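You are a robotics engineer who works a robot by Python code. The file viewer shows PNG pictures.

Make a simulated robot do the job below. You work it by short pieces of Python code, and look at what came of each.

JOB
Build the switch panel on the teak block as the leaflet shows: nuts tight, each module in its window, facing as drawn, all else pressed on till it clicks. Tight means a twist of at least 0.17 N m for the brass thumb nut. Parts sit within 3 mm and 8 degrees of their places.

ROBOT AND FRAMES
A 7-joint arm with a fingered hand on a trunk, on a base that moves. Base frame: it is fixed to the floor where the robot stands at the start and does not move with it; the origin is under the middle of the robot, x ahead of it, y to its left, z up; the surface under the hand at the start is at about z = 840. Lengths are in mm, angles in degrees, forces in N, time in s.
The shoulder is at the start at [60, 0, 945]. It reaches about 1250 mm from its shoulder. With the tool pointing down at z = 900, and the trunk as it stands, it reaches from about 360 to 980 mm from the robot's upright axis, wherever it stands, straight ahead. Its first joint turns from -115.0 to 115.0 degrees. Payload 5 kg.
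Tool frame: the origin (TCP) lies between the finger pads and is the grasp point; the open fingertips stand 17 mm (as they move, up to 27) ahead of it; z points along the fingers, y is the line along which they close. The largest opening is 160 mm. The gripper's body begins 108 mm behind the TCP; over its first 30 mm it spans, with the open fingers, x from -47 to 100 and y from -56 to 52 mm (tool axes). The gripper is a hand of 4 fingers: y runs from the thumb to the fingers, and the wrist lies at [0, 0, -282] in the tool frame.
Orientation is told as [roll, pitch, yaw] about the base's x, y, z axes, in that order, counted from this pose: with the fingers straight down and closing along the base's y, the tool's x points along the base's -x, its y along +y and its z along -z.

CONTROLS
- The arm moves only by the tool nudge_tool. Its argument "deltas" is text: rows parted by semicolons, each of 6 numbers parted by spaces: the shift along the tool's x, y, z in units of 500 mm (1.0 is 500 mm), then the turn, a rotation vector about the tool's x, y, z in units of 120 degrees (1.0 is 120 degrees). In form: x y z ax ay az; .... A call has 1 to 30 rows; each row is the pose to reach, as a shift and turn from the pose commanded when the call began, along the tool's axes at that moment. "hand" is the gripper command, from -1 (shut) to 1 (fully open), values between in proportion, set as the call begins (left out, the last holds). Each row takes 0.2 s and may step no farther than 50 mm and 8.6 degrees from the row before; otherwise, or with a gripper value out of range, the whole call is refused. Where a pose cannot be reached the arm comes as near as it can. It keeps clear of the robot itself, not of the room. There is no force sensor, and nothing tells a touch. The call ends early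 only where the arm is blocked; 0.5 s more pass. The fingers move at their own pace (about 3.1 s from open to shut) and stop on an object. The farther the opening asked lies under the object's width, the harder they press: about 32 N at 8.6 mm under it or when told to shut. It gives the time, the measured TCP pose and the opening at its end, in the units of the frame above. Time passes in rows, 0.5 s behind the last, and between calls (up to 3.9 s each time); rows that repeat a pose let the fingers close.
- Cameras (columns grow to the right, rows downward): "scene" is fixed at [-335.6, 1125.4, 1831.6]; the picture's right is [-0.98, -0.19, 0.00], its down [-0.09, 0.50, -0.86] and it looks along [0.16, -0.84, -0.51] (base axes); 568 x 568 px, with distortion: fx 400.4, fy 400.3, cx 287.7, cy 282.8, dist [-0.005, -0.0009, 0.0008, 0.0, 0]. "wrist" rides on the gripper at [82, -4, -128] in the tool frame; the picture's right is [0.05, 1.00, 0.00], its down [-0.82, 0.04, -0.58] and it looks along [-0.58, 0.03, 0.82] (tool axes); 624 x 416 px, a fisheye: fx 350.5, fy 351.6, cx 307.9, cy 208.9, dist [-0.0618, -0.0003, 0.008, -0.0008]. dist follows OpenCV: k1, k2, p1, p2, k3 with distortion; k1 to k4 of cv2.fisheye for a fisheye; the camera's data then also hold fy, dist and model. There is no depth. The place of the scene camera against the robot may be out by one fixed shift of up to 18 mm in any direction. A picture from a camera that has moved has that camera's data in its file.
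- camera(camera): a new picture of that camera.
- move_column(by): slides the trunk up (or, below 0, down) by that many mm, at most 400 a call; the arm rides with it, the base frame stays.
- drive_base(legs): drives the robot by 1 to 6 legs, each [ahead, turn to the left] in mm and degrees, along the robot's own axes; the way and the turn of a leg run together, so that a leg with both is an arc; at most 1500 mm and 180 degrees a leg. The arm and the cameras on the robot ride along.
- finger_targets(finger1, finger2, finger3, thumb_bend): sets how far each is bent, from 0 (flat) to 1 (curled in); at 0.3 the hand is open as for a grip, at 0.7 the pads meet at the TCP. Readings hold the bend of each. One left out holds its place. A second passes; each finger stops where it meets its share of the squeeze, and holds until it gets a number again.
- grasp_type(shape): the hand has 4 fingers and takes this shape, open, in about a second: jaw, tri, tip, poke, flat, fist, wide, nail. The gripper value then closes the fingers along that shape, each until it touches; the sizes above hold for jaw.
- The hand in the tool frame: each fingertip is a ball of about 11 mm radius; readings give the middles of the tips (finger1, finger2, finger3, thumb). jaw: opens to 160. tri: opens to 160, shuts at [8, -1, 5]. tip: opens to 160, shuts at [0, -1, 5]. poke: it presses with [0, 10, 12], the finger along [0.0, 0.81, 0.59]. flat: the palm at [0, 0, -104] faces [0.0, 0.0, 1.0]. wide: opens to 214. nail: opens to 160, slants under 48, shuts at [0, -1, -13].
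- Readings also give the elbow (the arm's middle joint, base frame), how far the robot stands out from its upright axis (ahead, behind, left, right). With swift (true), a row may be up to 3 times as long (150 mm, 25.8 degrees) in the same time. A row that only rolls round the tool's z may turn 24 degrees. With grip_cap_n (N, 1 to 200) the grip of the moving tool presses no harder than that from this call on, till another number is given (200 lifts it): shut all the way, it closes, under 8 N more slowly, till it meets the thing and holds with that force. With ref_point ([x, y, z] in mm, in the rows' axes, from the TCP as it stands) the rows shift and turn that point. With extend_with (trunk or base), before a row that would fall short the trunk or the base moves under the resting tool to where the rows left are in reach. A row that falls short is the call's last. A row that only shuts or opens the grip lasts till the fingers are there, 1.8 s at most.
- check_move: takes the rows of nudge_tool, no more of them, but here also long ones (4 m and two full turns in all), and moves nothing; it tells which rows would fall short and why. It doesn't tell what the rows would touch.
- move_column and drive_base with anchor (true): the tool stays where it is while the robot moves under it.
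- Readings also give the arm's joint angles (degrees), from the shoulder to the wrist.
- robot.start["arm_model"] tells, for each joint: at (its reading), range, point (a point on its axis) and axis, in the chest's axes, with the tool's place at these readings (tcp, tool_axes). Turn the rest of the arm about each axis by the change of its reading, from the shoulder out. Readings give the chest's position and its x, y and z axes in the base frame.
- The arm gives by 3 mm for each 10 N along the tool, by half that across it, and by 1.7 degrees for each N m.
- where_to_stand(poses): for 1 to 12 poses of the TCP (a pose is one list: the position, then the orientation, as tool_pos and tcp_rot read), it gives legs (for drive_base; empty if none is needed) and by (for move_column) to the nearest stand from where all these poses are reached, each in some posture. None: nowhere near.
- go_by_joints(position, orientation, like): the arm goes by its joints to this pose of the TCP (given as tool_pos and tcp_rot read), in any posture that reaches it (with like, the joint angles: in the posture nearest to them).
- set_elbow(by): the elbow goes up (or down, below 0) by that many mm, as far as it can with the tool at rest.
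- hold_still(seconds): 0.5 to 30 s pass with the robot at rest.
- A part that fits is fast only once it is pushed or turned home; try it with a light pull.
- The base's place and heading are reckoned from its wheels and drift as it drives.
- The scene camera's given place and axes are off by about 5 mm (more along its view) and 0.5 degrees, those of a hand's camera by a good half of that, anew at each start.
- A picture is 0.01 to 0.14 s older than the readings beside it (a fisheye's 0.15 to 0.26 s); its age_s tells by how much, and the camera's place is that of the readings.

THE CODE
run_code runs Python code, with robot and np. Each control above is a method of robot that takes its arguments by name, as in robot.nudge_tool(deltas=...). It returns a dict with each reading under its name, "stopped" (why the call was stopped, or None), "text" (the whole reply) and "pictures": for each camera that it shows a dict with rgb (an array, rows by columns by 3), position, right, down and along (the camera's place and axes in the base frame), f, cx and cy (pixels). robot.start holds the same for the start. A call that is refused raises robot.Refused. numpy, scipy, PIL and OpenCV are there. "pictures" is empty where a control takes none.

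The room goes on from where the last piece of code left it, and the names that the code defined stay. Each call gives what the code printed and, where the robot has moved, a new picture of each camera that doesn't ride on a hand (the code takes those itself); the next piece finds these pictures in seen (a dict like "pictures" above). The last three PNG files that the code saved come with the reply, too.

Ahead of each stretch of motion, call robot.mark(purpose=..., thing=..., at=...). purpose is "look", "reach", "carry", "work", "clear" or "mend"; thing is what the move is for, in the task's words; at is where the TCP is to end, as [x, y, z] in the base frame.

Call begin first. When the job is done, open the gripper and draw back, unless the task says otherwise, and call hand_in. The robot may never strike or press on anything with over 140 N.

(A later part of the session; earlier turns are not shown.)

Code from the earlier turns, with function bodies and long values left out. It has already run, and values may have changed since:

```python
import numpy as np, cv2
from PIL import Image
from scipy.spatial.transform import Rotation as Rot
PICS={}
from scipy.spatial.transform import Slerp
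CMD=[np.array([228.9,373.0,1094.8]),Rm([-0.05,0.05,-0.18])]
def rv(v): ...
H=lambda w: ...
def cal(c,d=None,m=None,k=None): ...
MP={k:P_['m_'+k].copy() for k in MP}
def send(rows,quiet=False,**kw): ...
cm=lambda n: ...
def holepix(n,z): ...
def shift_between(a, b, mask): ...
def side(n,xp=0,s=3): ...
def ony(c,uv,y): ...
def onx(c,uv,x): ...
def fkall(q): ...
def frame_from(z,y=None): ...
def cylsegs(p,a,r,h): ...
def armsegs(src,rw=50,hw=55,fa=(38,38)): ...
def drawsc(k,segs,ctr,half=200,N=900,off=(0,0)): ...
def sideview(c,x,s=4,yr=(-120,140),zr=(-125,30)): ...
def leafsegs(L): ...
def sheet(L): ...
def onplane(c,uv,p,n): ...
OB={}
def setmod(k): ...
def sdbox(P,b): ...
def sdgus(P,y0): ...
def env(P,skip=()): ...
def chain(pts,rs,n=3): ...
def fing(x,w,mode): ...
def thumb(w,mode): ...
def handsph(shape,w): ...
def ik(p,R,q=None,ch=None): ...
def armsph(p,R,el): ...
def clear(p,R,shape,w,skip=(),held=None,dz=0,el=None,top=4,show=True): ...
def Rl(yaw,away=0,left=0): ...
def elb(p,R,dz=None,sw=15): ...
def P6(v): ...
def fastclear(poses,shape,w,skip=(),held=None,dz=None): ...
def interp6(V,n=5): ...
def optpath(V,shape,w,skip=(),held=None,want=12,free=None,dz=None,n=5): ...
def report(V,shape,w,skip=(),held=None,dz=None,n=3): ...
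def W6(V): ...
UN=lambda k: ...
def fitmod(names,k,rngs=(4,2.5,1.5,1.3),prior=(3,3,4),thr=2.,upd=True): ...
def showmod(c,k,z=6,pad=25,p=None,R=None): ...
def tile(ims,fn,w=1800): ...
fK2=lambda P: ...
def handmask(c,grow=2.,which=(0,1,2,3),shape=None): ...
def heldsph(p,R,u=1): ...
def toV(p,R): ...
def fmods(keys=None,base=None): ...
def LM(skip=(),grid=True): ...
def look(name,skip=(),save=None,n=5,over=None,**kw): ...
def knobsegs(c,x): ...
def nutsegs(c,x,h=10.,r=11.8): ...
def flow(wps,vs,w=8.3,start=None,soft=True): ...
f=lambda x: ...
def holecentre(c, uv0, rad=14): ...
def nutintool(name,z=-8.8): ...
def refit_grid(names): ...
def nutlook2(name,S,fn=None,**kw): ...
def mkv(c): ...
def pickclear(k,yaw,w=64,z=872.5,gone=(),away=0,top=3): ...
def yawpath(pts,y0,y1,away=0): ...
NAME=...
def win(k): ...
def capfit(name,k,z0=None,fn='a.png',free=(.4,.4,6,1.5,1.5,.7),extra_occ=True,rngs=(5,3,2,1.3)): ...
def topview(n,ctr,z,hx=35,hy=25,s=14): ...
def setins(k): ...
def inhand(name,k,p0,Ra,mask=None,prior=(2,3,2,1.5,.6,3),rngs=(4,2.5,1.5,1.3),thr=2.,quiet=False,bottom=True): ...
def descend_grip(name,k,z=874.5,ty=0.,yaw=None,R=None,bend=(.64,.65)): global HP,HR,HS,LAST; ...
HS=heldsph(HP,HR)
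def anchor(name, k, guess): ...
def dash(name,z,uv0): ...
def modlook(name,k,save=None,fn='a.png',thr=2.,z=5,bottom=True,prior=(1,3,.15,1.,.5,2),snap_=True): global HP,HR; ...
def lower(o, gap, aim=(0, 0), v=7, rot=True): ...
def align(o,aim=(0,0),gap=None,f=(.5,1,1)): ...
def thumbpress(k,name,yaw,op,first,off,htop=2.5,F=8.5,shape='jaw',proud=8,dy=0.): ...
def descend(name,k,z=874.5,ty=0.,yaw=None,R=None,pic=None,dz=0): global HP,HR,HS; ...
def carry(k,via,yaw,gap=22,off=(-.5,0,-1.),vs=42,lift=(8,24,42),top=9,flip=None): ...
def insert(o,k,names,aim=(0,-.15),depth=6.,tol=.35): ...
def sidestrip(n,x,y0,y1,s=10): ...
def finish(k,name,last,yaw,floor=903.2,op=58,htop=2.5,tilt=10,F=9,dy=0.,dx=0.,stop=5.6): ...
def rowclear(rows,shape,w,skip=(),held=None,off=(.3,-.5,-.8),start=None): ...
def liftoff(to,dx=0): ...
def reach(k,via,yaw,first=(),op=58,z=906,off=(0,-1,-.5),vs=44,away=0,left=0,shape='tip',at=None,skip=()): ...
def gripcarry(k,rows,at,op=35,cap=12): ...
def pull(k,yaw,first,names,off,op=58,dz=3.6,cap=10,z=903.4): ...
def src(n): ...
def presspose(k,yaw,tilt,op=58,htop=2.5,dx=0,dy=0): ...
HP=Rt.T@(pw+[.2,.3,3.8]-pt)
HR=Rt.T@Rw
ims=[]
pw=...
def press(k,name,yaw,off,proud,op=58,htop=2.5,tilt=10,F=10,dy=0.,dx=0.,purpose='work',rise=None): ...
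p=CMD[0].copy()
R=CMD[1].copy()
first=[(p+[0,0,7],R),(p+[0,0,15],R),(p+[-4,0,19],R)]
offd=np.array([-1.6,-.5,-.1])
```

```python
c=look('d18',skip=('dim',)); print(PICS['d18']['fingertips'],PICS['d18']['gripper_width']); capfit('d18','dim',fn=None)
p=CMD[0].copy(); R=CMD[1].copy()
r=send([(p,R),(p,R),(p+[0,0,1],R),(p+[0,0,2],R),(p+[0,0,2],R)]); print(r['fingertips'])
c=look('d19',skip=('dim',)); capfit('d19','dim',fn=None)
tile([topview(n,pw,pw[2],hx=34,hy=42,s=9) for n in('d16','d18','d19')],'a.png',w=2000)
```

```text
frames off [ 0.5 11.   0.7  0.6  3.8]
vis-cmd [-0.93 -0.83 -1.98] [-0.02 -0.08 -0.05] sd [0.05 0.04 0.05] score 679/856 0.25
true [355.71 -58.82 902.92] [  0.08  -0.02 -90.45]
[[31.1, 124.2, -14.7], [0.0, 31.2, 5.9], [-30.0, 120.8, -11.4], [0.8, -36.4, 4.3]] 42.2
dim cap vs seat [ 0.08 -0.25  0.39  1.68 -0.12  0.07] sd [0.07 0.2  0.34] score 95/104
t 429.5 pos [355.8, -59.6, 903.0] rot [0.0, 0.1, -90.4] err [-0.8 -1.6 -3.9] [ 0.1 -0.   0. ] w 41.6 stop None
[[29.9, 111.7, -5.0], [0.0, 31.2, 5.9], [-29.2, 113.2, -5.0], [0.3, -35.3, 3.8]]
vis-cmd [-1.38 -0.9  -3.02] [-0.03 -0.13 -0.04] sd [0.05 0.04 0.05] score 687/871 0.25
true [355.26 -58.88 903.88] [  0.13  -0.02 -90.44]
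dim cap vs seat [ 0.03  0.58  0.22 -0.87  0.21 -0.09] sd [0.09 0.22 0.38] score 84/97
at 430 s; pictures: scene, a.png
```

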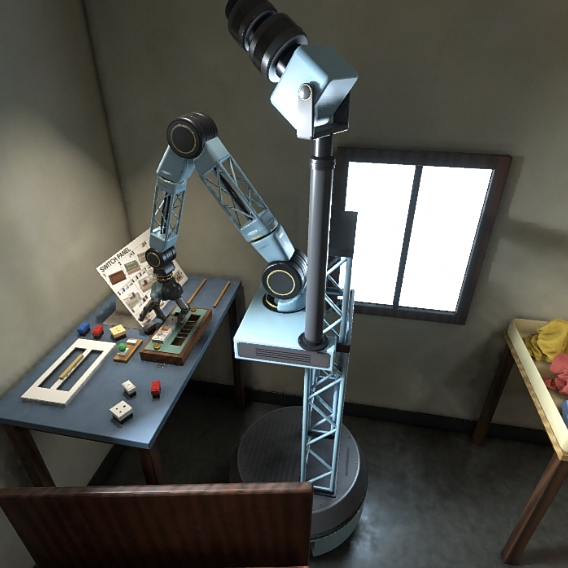

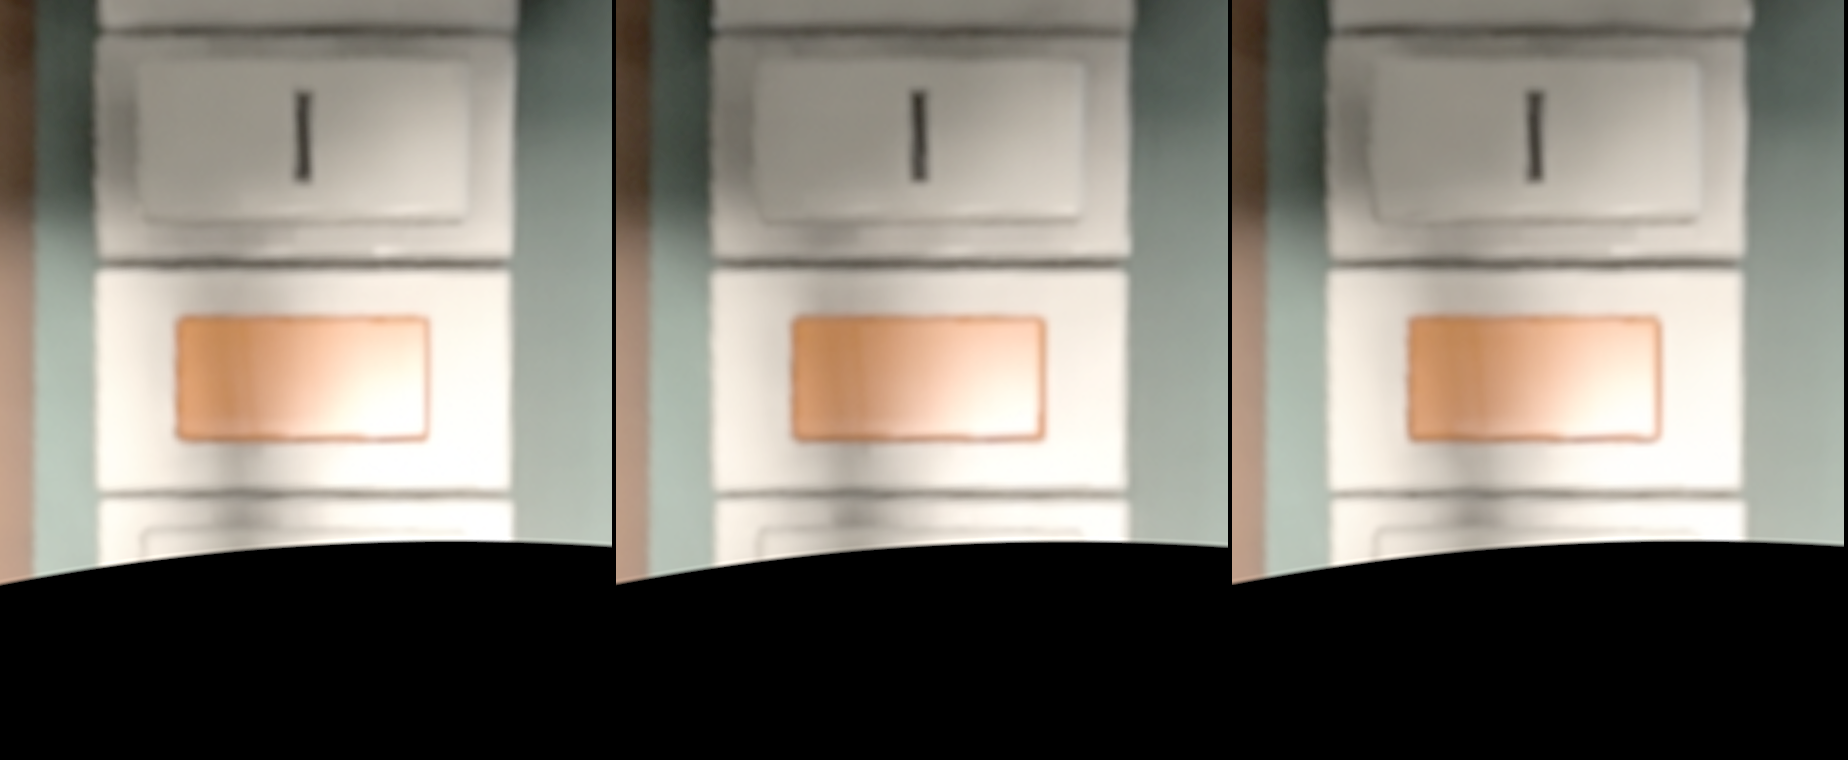

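```python
pw,Rw=win('dim'); p=CMD[0].copy(); R=CMD[1].copy()
r=send([(p,R),(p+[0,0,.8],R),(p+[0,0,1.7],R),(p+[0,0,1.7],R)],hand=H(34),grip_cap_n=10); print(r['fingertips'])
c=look('d20',skip=('dim',)); capfit('d20','dim',fn=None)
tile([topview(n,pw,pw[2],hx=34,hy=42,s=9) for n in('d16','d19','d20')],'a.png',w=2000)
```

```text
t 430.8 pos [355.9, -59.1, 905.0] rot [0.0, 0.1, -90.4] err [-0.7 -1.1 -3.6] [ 0.1 -0.   0. ] w 39.8 stop None
[[30.2, 96.8, 4.1], [0.5, 30.6, 7.3], [-29.1, 102.9, 1.0], [0.3, -35.3, 3.8]]
frames off [0.1 4.7 1.9 1.5 5.3]
vis-cmd [-1.06 -0.87 -4.09] [-0.02 -0.01 -0.04] sd [0.05 0.04 0.05] score 683/859 0.24
true [355.58 -58.85 904.51] [  0.01  -0.02 -90.44]
dim cap vs seat [-0.02 -0.18  0.46  1.58 -0.43  0.28] sd [0.08 0.2  0.35] score 87/100
at 431 s; pictures: scene, a.png
```

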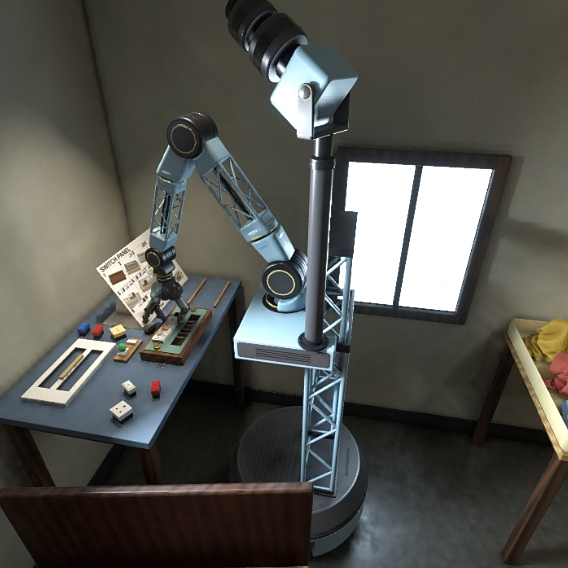

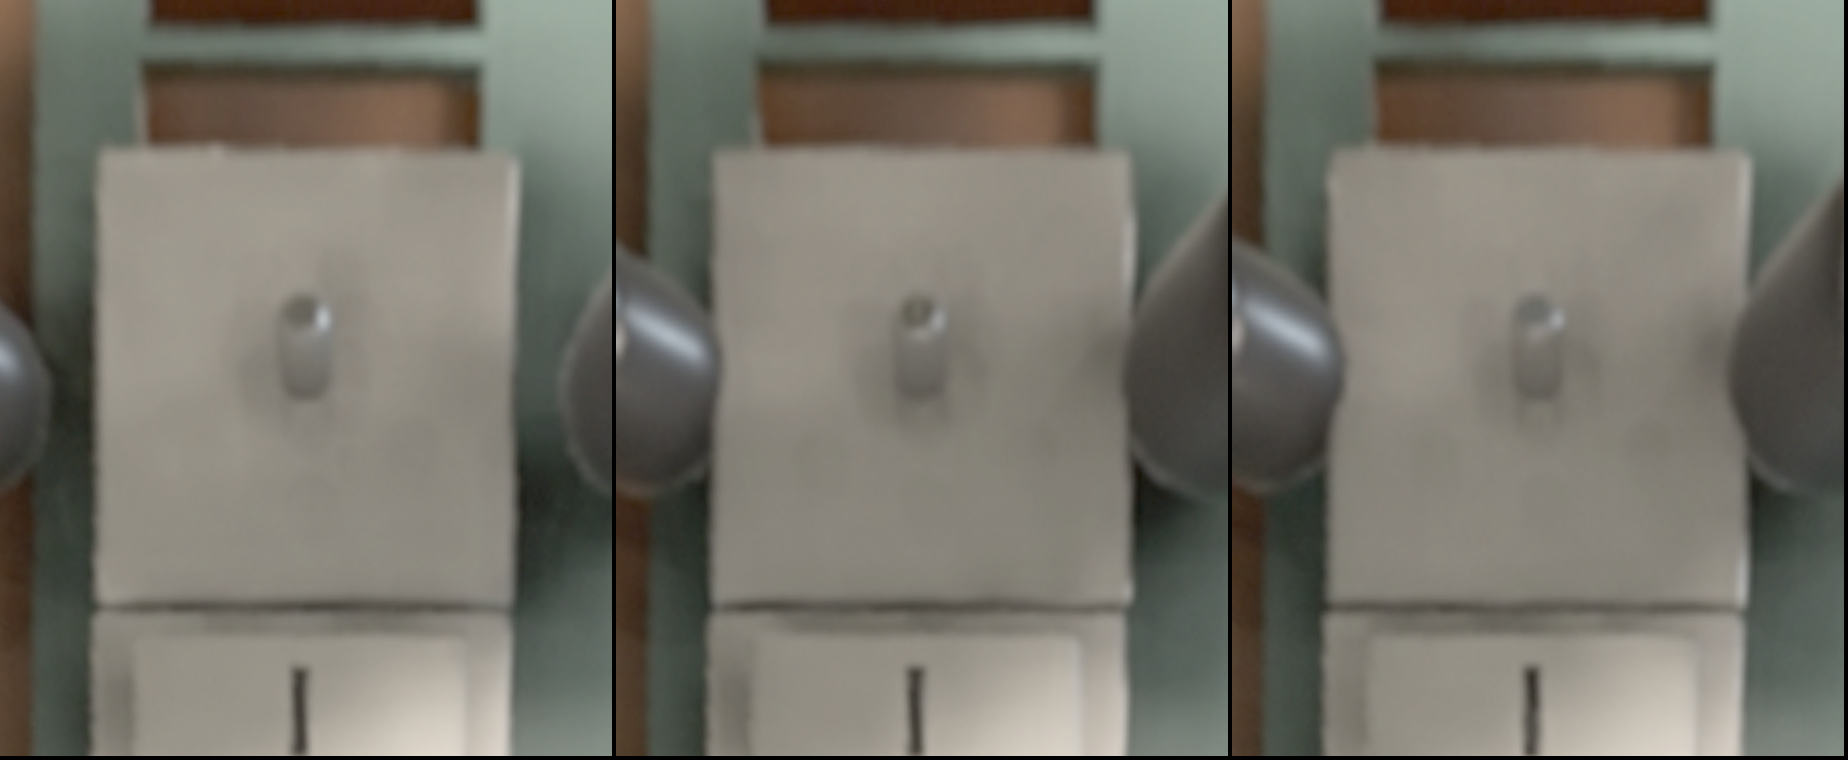

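```python
def tug(k,names,first,off,yaw=-90.4,op=56,cap=6,dz=3.6,z=902.4,hold=3,via=None):
    pw,Rw=win(k); R=Rl(yaw); g=np.r_[pw[:2],z]+R@[0,.3,0]-off; g[2]=z-off[2]; st=first[-1]
    robot.mark(purpose='work',thing=NAME[k]+', light pull',at=[round(float(v)) for v in g+off])
    rows=list(first)+(flow([(g,R)],16,start=st) if via is None else flow([(np.r_[g[:2],max(st[0][2]-6,via)],R),(g+[0,0,18],R),(g,R)],[22,12,10],w=6,start=st))
    r=send(rows,hand=H(op)); c=look(names[0],skip=(k,)); pa=PICS[names[0]]['true'][0]; x0=capfit(names[0],k,fn=None)
    d=np.r_[(pw+R@[0,.3,0]-pa)[:2],0]; d=d if np.abs(d).max()>.8 else d*0; g=g+d
    r=send([(g,R)]*(1+hold)+[(g+[0,0,dz*.35],R),(g+[0,0,dz*.75],R),(g+[0,0,dz],R),(g+[0,0,dz],R)],hand=H(34),grip_cap_n=cap); print(r['fingertips'])
    c=look(names[1],skip=(k,)); zb=PICS[names[1]]['true'][0][2]; x1=capfit(names[1],k,fn=None); print('hand rose %.1f of %.1f; module rose %.1f'%(zb-pa[2],dz,x1[2]-x0[2]))
    tile([topview(n,pw,pw[2],hx=34,hy=36,s=9) for n in names],names[1]+'.png',w=2000); return x1[2]-x0[2]
p=CMD[0].copy(); R=CMD[1].copy()
first=[(p-[0,0,3],R),(p-[0,0,4],R),(p-[0,0,4],R)]
tug('wh1',['e1','e2'],first,np.array([-1.2,-.9,-1.2]))
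```

```text
t 432.8 pos [355.9, -20.7, 902.0] rot [0.0, 0.1, -90.4] err [-1.4 -1.5 -1.6] [ 0.1 -0.   0. ] w 54.6 stop None
frames off [4.5 1.9 0.1 5.1 2.4]
vis-cmd [-1.17 -1.96 -1.3 ] [-0.05  0.02 -0.05] sd [0.04 0.05 0.05] score 725/910 0.27
true [356.11 -21.15 902.3 ] [ -0.02  -0.05 -90.45]
wh1 cap vs seat [0.48 0.02 0.23 1.74 0.05 0.26] sd [0.09 0.23 0.36] score 83/92
t 434.7 pos [356.0, -20.3, 904.7] rot [0.0, 0.1, -90.4] err [-1.2 -2.2 -2.5] [ 0.1 -0.   0. ] w 43.3 stop None
[[29.8, 99.6, 2.9], [-0.5, 29.6, 6.0], [-30.5, 102.9, 1.6], [0.3, -34.6, 3.9]]
frames off [0.1 3.6 8.7 2.5 5.3]
vis-cmd [-0.65 -0.78 -2.86] [-0.   -0.01 -0.05] sd [0.04 0.05 0.05] score 761/966 0.28
true [356.6  -18.92 904.34] [  0.01  -0.   -90.45]
wh1 cap vs seat [ 0.16  0.09  1.66 -2.61  0.33  0.2 ] sd [0.19 0.34 0.56] score 54/66
hand rose 2.0 of 3.6; module rose 1.4
at 435 s; pictures: scene, e2.png
```

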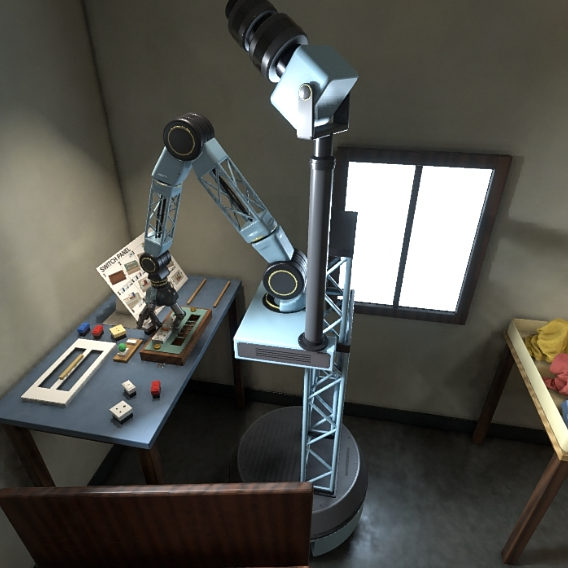

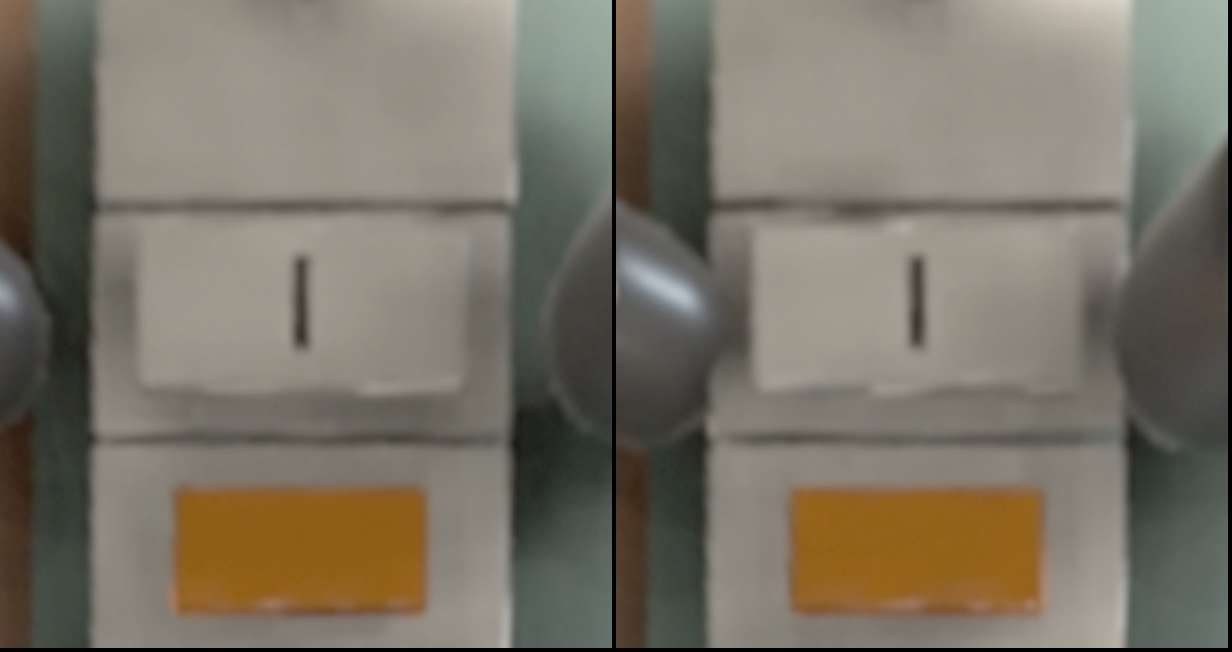

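```python
def rise(k,a,b,hx=14,hy=None):
    pw,Rw=win(k); hy=hy or 9+12.8*(UN(k)-1); S=10
    A,B=[cv2.cvtColor(topview(n,pw,pw[2]+1.5,hx=hx+m,hy=hy+m,s=S),cv2.COLOR_RGB2GRAY).astype(np.float32) for n,m in((a,0),(b,4))]
    f=lambda I:cv2.GaussianBlur(I,(0,0),3)-cv2.GaussianBlur(I,(0,0),14)
    m=cv2.matchTemplate(f(B),f(A),cv2.TM_CCOEFF_NORMED); _,v,_,l=cv2.minMaxLoc(m); dx,dy=-(l[0]-4*S)/S,(l[1]-4*S)/S
    c=cal(PICS[b])['position']; print(k,'marking shift x %.1f y %.1f -> rise %.1f (match %.2f)'%(dx,dy,-dy*(c[2]-pw[2])/(c[1]-pw[1]),v))
for k,a,b in(('wh1','e1','e2'),('dim','d11','d12'),('dim','d11','d13'),('dim','d16','d20'),('dim','d11','d16'),('dim','d7','d16'),('org','m31','m32'),('wh3','m8','m9')): rise(k,a,b,hy=9)
p=CMD[0].copy(); R=CMD[1].copy()
first=[(p-[0,0,2],R),(p-[0,0,3],R),(p-[0,0,3],R)]
tug('wh4',['e3','e4'],first,np.array([-1.0,-1.6,-1.3])); rise('wh4','e3','e4')
```

```text
wh1 marking shift x 0.0 y 0.0 -> rise -0.0 (match 0.92)
dim marking shift x 0.0 y -2.6 -> rise 4.2 (match 0.87)
dim marking shift x -0.3 y -0.7 -> rise 1.1 (match 0.92)
dim marking shift x -0.1 y -0.1 -> rise 0.2 (match 0.89)
dim marking shift x 0.0 y 0.1 -> rise -0.2 (match 0.88)
dim marking shift x 0.0 y 0.1 -> rise -0.2 (match 0.86)
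org marking shift x -0.5 y 0.3 -> rise -0.5 (match 0.78)
wh3 marking shift x 0.4 y 0.2 -> rise -0.3 (match 0.91)
t 436.8 pos [356.3, 31.5, 902.3] rot [0.0, 0.0, -90.4] err [-1.1 -1.2 -1.4] [0. 0. 0.] w 57.1 stop None
frames off [1.7 0.2 5.  1.6 1.6]
vis-cmd [-0.64 -2.12 -1.47] [-0.07 -0.02 -0.1 ] sd [0.04 0.05 0.05] score 817/1036 0.25
true [356.75  30.59 902.23] [  0.02  -0.07 -90.5 ]
wh4 cap vs seat [ 0.07 -0.15  1.15 -1.75  0.36  0.  ] sd [0.09 0.23 0.36] score 79/92
t 439.2 pos [356.7, 31.5, 904.6] rot [0.0, 0.1, -90.4] err [-0.7 -1.2 -2.7] [ 0.1 -0.   0. ] w 40.9 stop None
[[29.5, 97.4, 4.1], [0.2, 30.4, 7.5], [-30.7, 94.9, 4.7], [0.3, -34.5, 4.5]]
frames off [0.9 2.4 1.4 1.1 0.3]
vis-cmd [-0.95 -0.64 -3.33] [-0.    0.03 -0.11] sd [0.04 0.05 0.06] score 808/1046 0.28
true [356.44  32.07 903.97] [ -0.03  -0.01 -90.51]
wh4 cap vs seat [ 0.07  0.05  1.56 -1.47  0.03  0.18] sd [0.17 0.34 0.55] score 54/64
hand rose 1.7 of 3.6; module rose 0.4
wh4 marking shift x 0.0 y 0.1 -> rise -0.2 (match 0.90)
at 439 s; pictures: scene, e4.png
```

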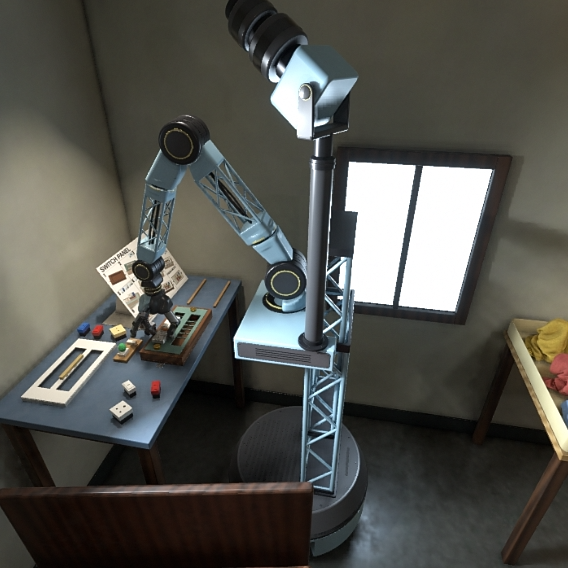

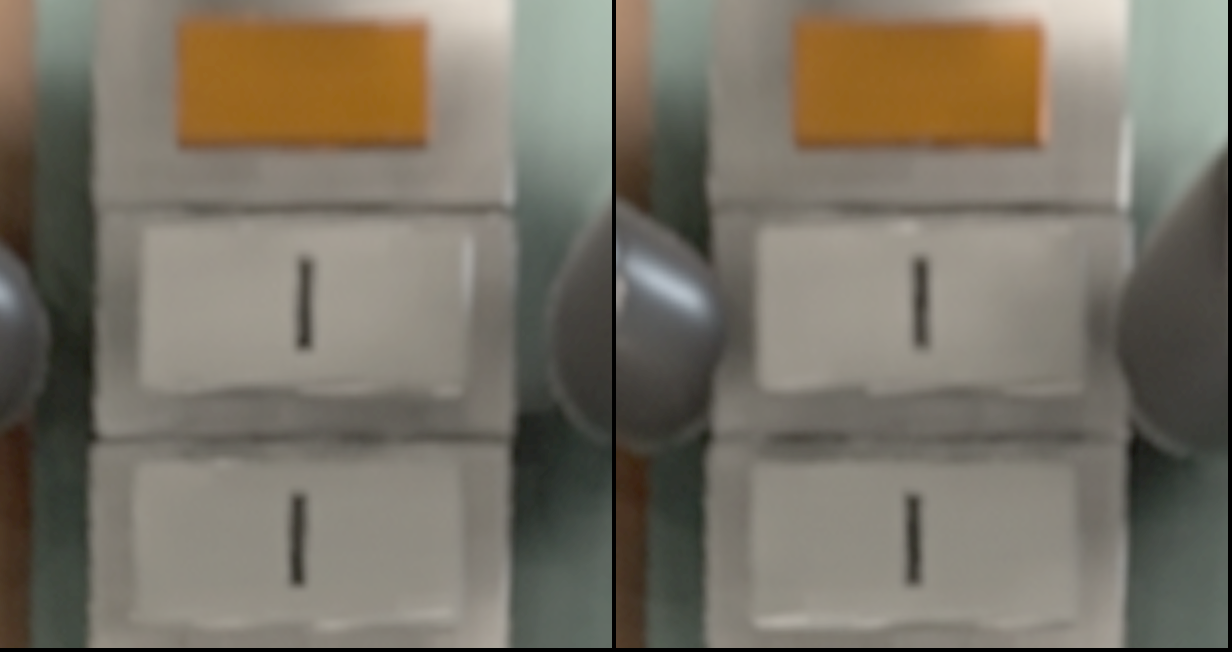

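```python
p=CMD[0].copy(); R=CMD[1].copy()
first=[(p-[0,0,2],R),(p-[0,0,2],R),(p+[0,2,10],R),(p+[0,16,24],R)]
r=reach('wh2',[(356,130,936),(357,250,922)],-123.5,first=first,z=906)
c=look('e5',skip=('wh2',),save='a.png'); fitmod(['e5'],'wh2')
```

```text
rows 8 least clearance 15.5 ('f2', 'wh2') at [358. 280. 906.]
t 442.6 pos [357.8, 280.2, 905.9] rot [-0.1, 0.2, -123.3] err [ 0.2  0.1 -0.6] [ 0.2 -0.   0.2] w 57.3 stop None
vis-cmd [-0.13  2.1  -2.05] [0.33 0.11 0.11] sd [0.1  0.11 0.14] score 331/402 0.22
true [357.5  282.2  904.45] [  -0.27    0.21 -123.39]
n,med|r| [(134, 0.23)]
wh2 [357.87 278.95 -33.71] [0.05 0.04 0.17]
at 443 s; pictures: scene, a.png
```

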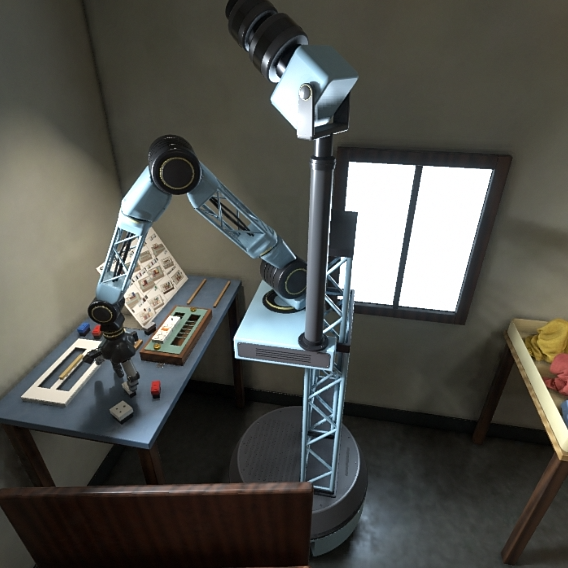

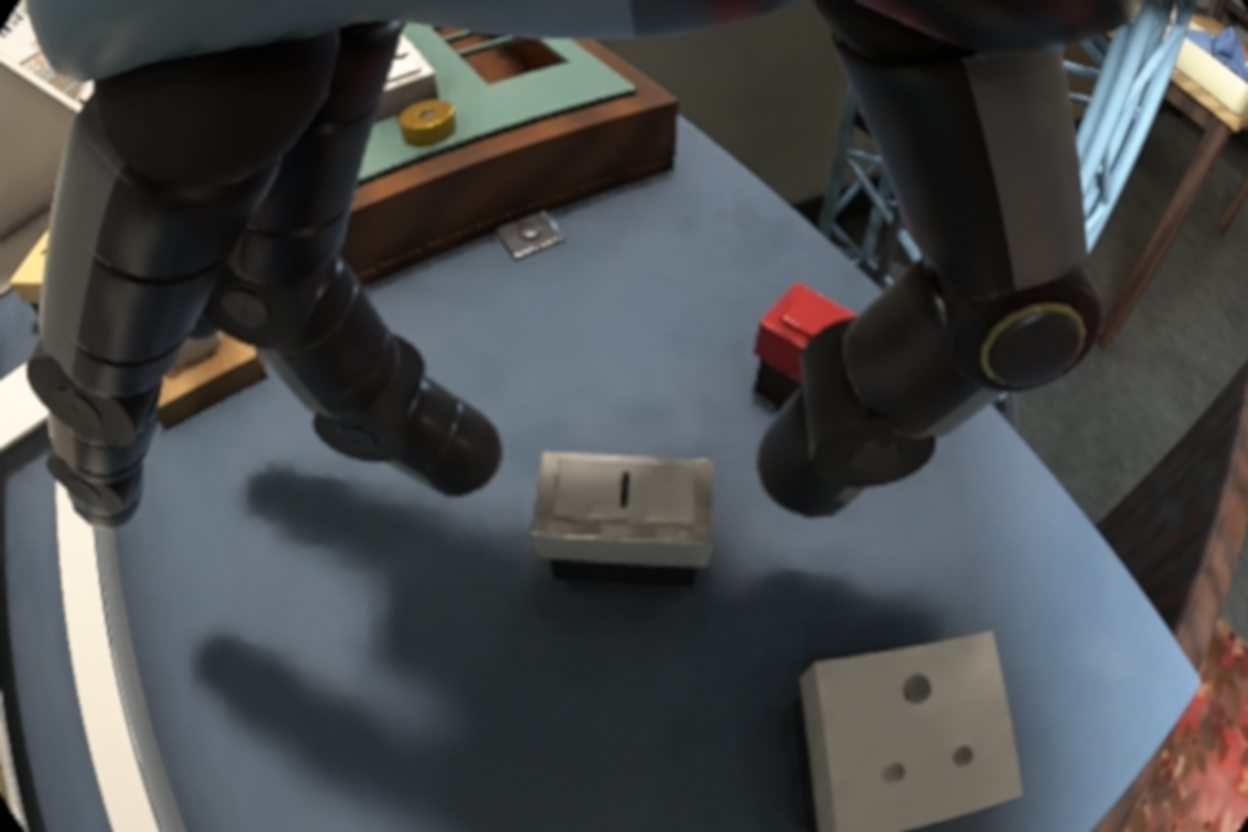

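```python
OB['shaft']=(win('dim')[0]+[0,0,5.5],np.eye(3),np.array([3.,3,5.5]))
r=descend('e5','wh2',z=875.2,pic='e6')
rows,cl,at=carry('wh2',[(355,235,938),(350,120,953),(350,-55,957)],-90,off=(-1.2,-.5,.3),lift=(10,26,44))
assert cl>4 and abs(HP[0])<2.5 and abs(HP[1])<2.5 and -.5<HP[2]<3.2
r=gripcarry('wh2',rows,at)
o=modlook('e7','wh2',save='b.png',prior=(1,3,.3,2.,.6,3),fn='a.png')
```

```text
t 444.0 pos [358.3, 275.9, 876.6] rot [-0.3, 0.2, -123.9] err [ 0.3 -1.  -0.7] [ 0.3  0.1 -0.1] w 57.3 stop None
frames off [4.4 2.3 1.5 1.  0.2]
vis-cmd [-0.79  1.27  0.08] [ 0.32  0.19 -0.11] sd [0.07 0.07 0.1 ] score 310/380 0.22
true [357.21 278.13 877.34] [  -0.34    0.16 -123.94]
n,med|r| [(132, 0.31)]
wh2 [357.86 279.   -33.88] [0.04 0.04 0.16]
in tool before closing [1.08 0.08 3.67]
rows 13 least clearance 7.4 ('held', 'shaft') at [352. -58. 955.]
Traceback (most recent call last):
  File "code195", line 4, in <module>
    assert cl>4 and abs(HP[0])<2.5 and abs(HP[1])<2.5 and -.5<HP[2]<3.2
           ^^^^^^^^^^^^^^^^^^^^^^^^^^^^^^^^^^^^^^^^^^^^^^^^^^^^^^^^^^^^
AssertionError
at 444 s; pictures: scene
```

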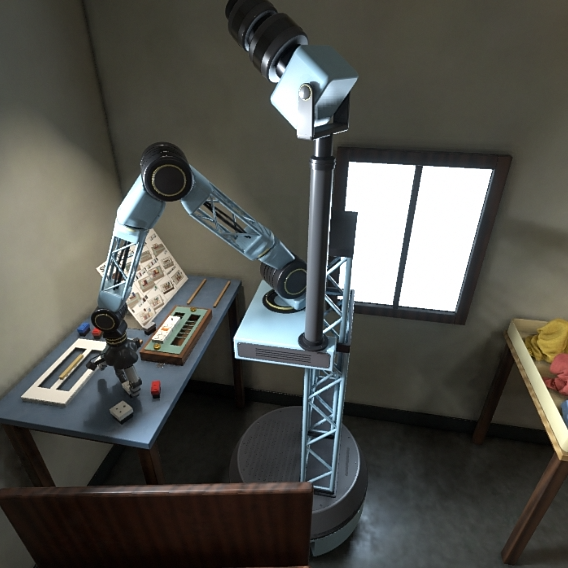

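```python
def gripcarry2(k,via,yaw,off,want=1.7,cap=12,lift=(10,26,44),minc=4,**kw):
    global HP,HS
    dz=-(HP[2]-want) if abs(HP[2]-want)>.9 else 0.
    HP=HP+[0,0,dz]; HS=heldsph(HP,HR,UN(k)); rows,cl,at=carry(k,via,yaw,off=off,lift=lift,**kw); assert cl>minc
    robot.mark(purpose='carry',thing=NAME[k],at=at); p,R=CMD[0].copy(),CMD[1].copy()
    pre=[(p+[0,0,dz],R)]*4+[(p+[0,0,dz+1.5],R)] if dz else [(p,R),(p+[0,0,1.5],R)]
    r=send(pre+rows,hand=H(35),grip_cap_n=cap); print(r['fingertips'],r['joint angles']); MP.pop(k,None); OB.pop(k,None); return r
r=gripcarry2('wh2',[(355,235,938),(350,120,953),(350,-55,957)],-90,off=(-1.2,-.5,.3))
o=modlook('e7','wh2',save='b.png',prior=(1,3,.6,2.,.6,3),fn='a.png')
```

```text
rows 13 least clearance 7.8 ('held', 'i_dim') at [357. -98. 939.]
t 448.4 pos [355.7, -99.8, 939.6] rot [-0.4, 0.2, -90.6] err [-0.7 -2.3 -0.6] [ 0.   0.1 -0.2] w 41.7 stop None
[[30.3, 95.5, 3.8], [-0.4, 29.3, 5.3], [-30.3, 97.0, 3.2], [0.7, -32.7, 4.3]] [4.1, 25.9, -8.8, 130.7, 9.4, 24.2, -20.2]
frames off [1.4 1.2 3.1 4.3 1.6 2.6]
in hand wh2 [0.09 1.1  0.39] moved [-1.    1.02 -1.31  0.29  0.84 -0.13] sd [0.14 0.06 0.2  0.3  0.25 0.24] score 109/140
vis-cmd [-1.4  -1.79  0.09] [-0.07 -0.09 -0.28] sd [0.08 0.08 0.08] score 540/655 0.21
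top-win [ 0.83 -2.31 42.47] bottom-win xy [ 0.71 -1.84] bottom over grid 23.1 angles [ 0.78  0.19 -0.16]
at 448 s; pictures: scene, b.png, a.png
```

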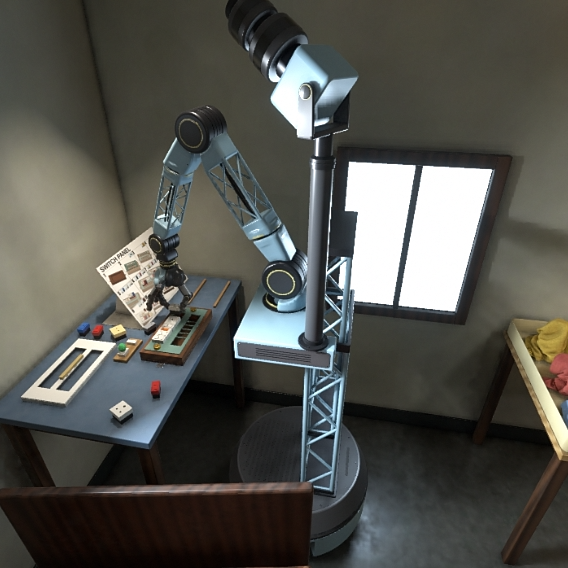

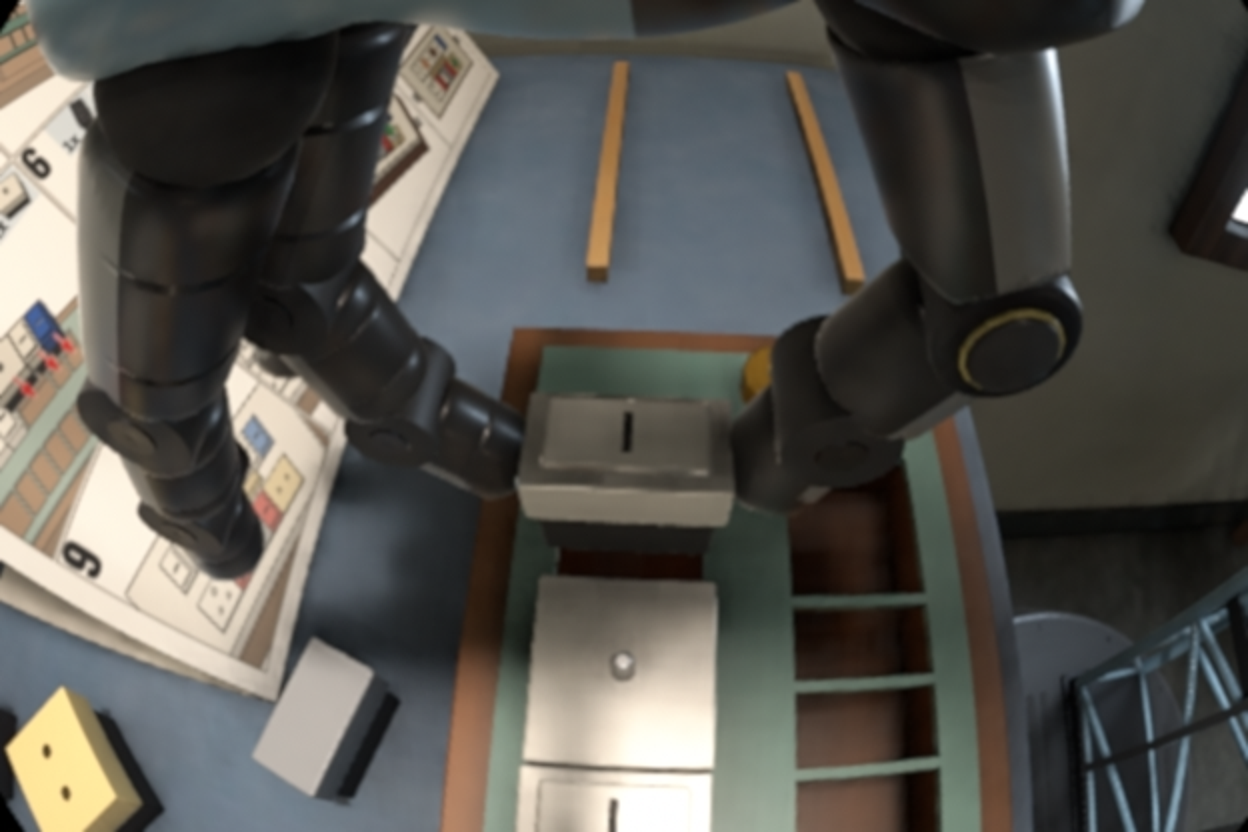

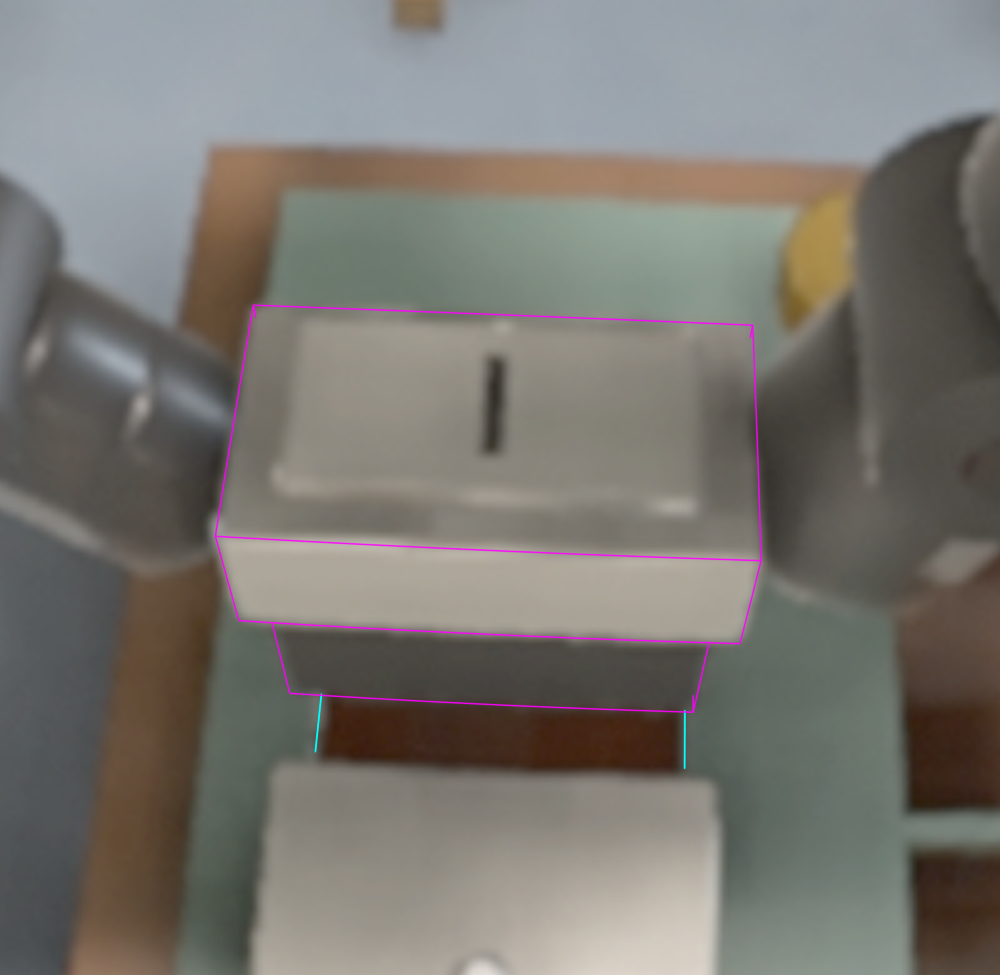

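```python
ok,o=insert(o,'wh2',['e8','e9'],aim=(0,-.2))
```

```text
t 449.5 pos [354.4, -96.8, 918.6] rot [-0.3, 0.0, -90.0] err [-1.2 -1.2 -1.3] [0.2 0.1 0.3] w 41.7 stop None
frames off [0.6 0.5 0.5 4.1 0.5 3.4]
in hand wh2 [0.11 1.08 0.27] moved [ 0.02 -0.02 -0.13  0.17 -0.03 -0.12] sd [0.09 0.06 0.12 0.37 0.3  0.25] score 85/100
vis-cmd [-1.35 -0.64  0.38] [0.24 0.04 0.09] sd [0.06 0.07 0.07] score 522/619 0.19
top-win [ 0.06  0.75 22.59] bottom-win xy [-0.16  1.16] bottom over grid 3.2 angles [0.67 0.36 0.48]
t 451.0 pos [353.7, -97.2, 911.1] rot [-0.3, 0.0, -90.5] err [-2.1 -0.2  0.4] [0.2 0.1 0.1] w 41.6 stop None
frames off [2.4 4.4 8.  3.3 2.1 2.4]
in hand wh2 [0.91 1.13 0.15] moved [ 0.8   0.05 -0.11  0.43  0.05  0.12] sd [0.16 0.07 0.25 0.59 0.49 0.32] score 72/91
vis-cmd [-1.42 -0.79 -0.14] [ 0.25  0.03 -0.04] sd [0.05 0.06 0.06] score 513/612 0.20
top-win [ 0.21  0.03 12.98] bottom-win xy [-0.27  0.48] bottom over grid -6.4 angles [ 0.73  0.78 -0.16]
entered True hand went down 9.7 of 9.2 slip [ 0.8   0.05 -0.11]
at 451 s; pictures: scene, a.png, b.png
```

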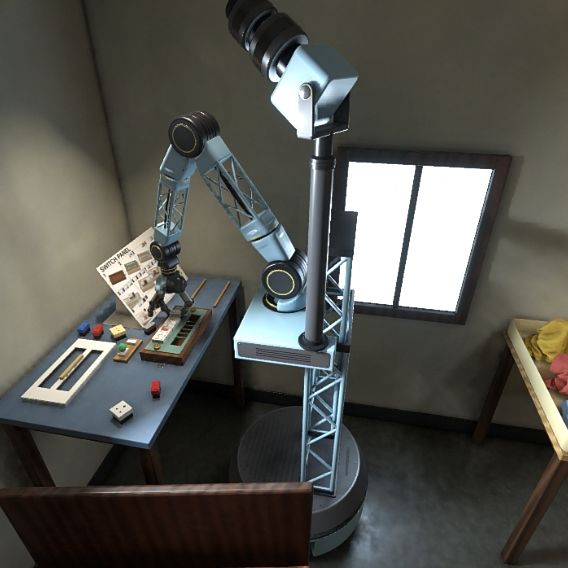

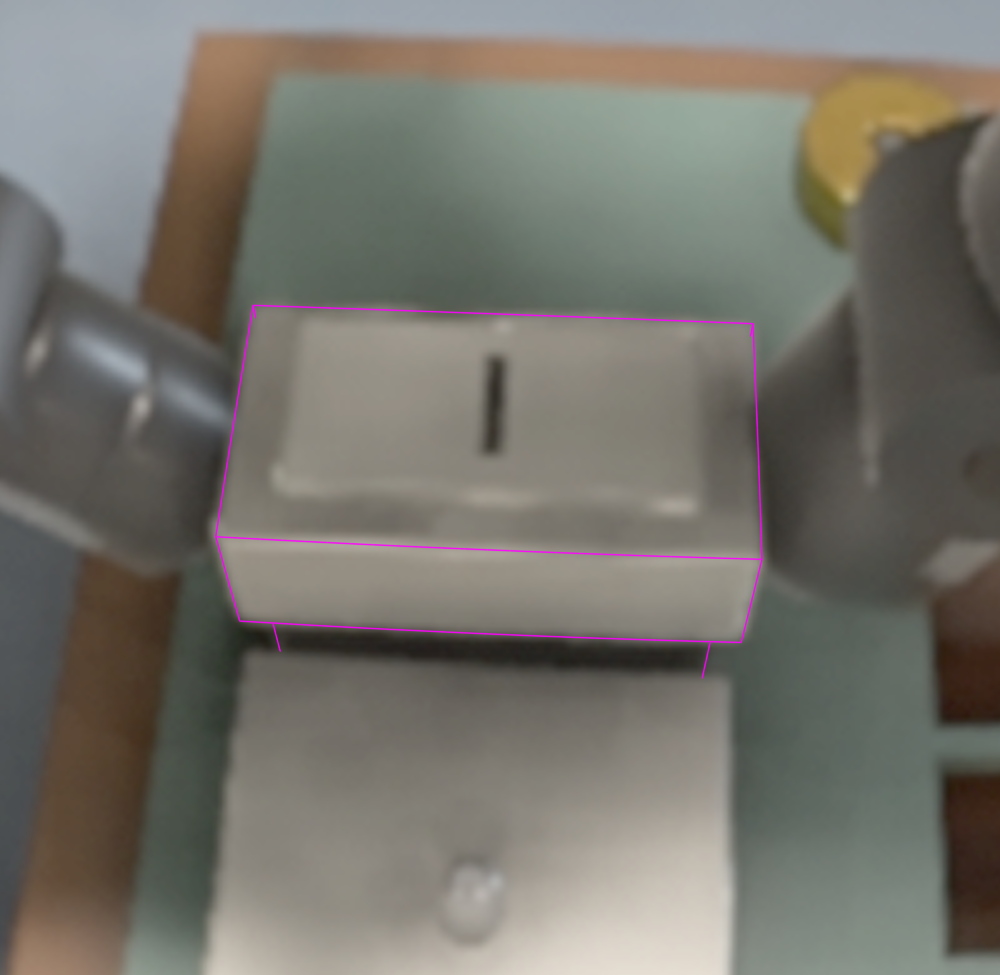

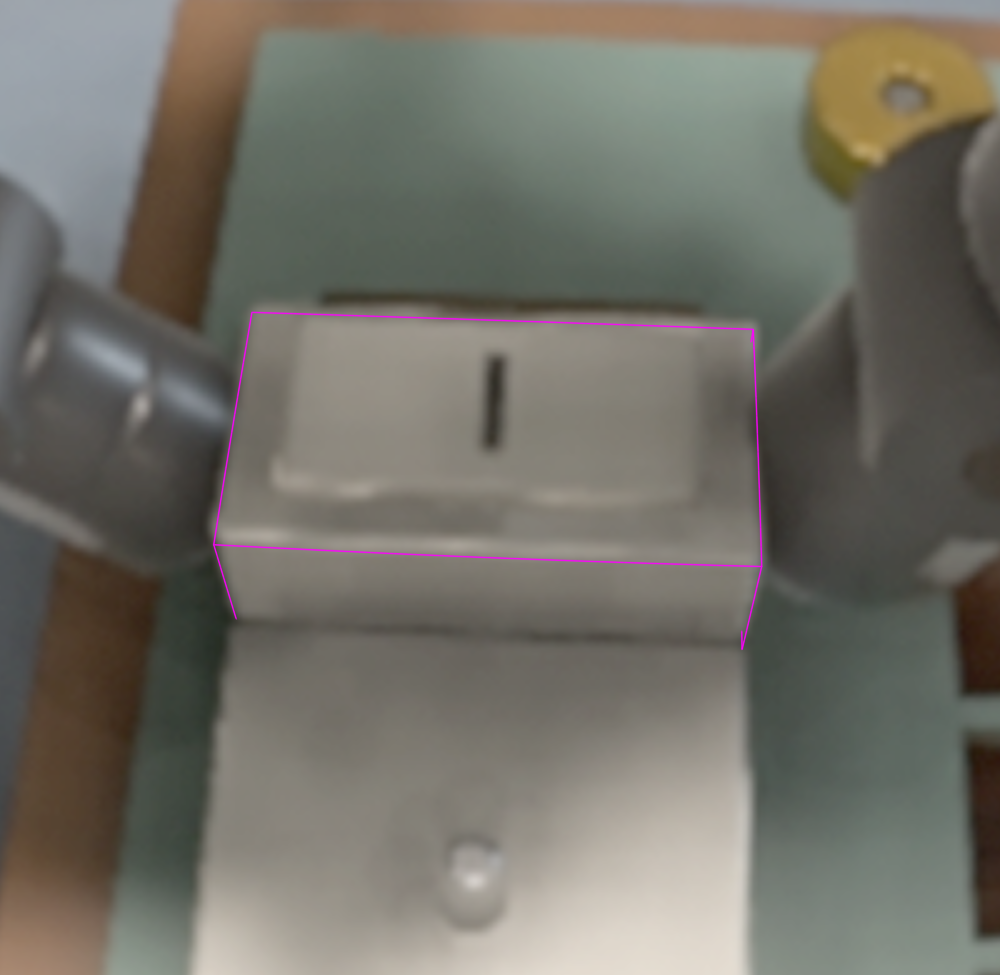

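```python
def settle(k,name,last,floor=903.2,op=58,stop=4.5,rise=1.):
    pt,Rt=PICS[last]['true']; p=CMD[0].copy(); R=CMD[1].copy(); pw,Rw=win(k)
    floor=max(floor,pw[2]+stop+HP[2]); dz=min(floor-pt[2],0)
    if dz<-1: r=send([(p+[0,0,z],R) for z in(dz*.45,dz*.88,dz)])
    p=CMD[0].copy(); r=send([(p,R),(p+[0,0,rise],R)],hand=H(op)); c=look(name,skip=(k,)); x=capfit(name,k,fn=None)
    Image.fromarray(topview(name,pw+[0,12,0],pw[2],hx=36,hy=48,s=8)).save('b.png')
    return PICS[name]['true'][0]-CMD[0],x
offw,x=settle('wh2','e10','e9')
q,Rp=press('wh2','e11',-90,np.r_[offw[:2],min(offw[2],0)],max(x[2],2)+1,htop=2.5,tilt=16,F=11)
```

```text
t 451.8 pos [354.3, -98.4, 904.3] rot [-0.3, 0.0, -90.5] err [-1.5 -1.4  1. ] [0.2 0.1 0.1] w 41.6 stop None
t 453.7 pos [356.4, -97.3, 903.1] rot [-0.3, -0.1, -90.5] err [ 0.6 -0.3 -1.2] [0.1 0.1 0.1] w 57.8 stop None
frames off [1.4 4.2 0.9 2.3 0.2]
vis-cmd [-1.13 -0.79 -0.84] [ 0.24 -0.04 -0.03] sd [0.05 0.05 0.06] score 528/631 0.20
true [354.66 -97.76 903.49] [ -0.17   0.02 -90.67]
wh2 cap vs seat [ 0.26  0.29  6.05 -1.26 -0.44  0.07] sd [0.11 0.24 0.4 ] score 48/68
t 456.2 pos [392.9, -96.6, 930.8] rot [14.6, 0.3, -90.2] err [-2.3 -0.5  9.6] [ 0.3  1.4 -0.2] w 57.8 stop None
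frames off [7.  2.1 0.8 3.2 0.2]
vis-cmd [-3.17  0.21  8.65] [ 0.27  1.35 -0.14] sd [0.05 0.07 0.07] score 670/857 0.25
true [392.05 -95.88 929.82] [ 14.65   0.27 -90.15]
force ~32 N
wh2 cap vs seat [ 0.38 -0.03  0.94  1.02  0.32  0.07] sd [0.1  0.25 0.5 ] score 54/65
at 456 s; pictures: scene, b.png, c.png
```

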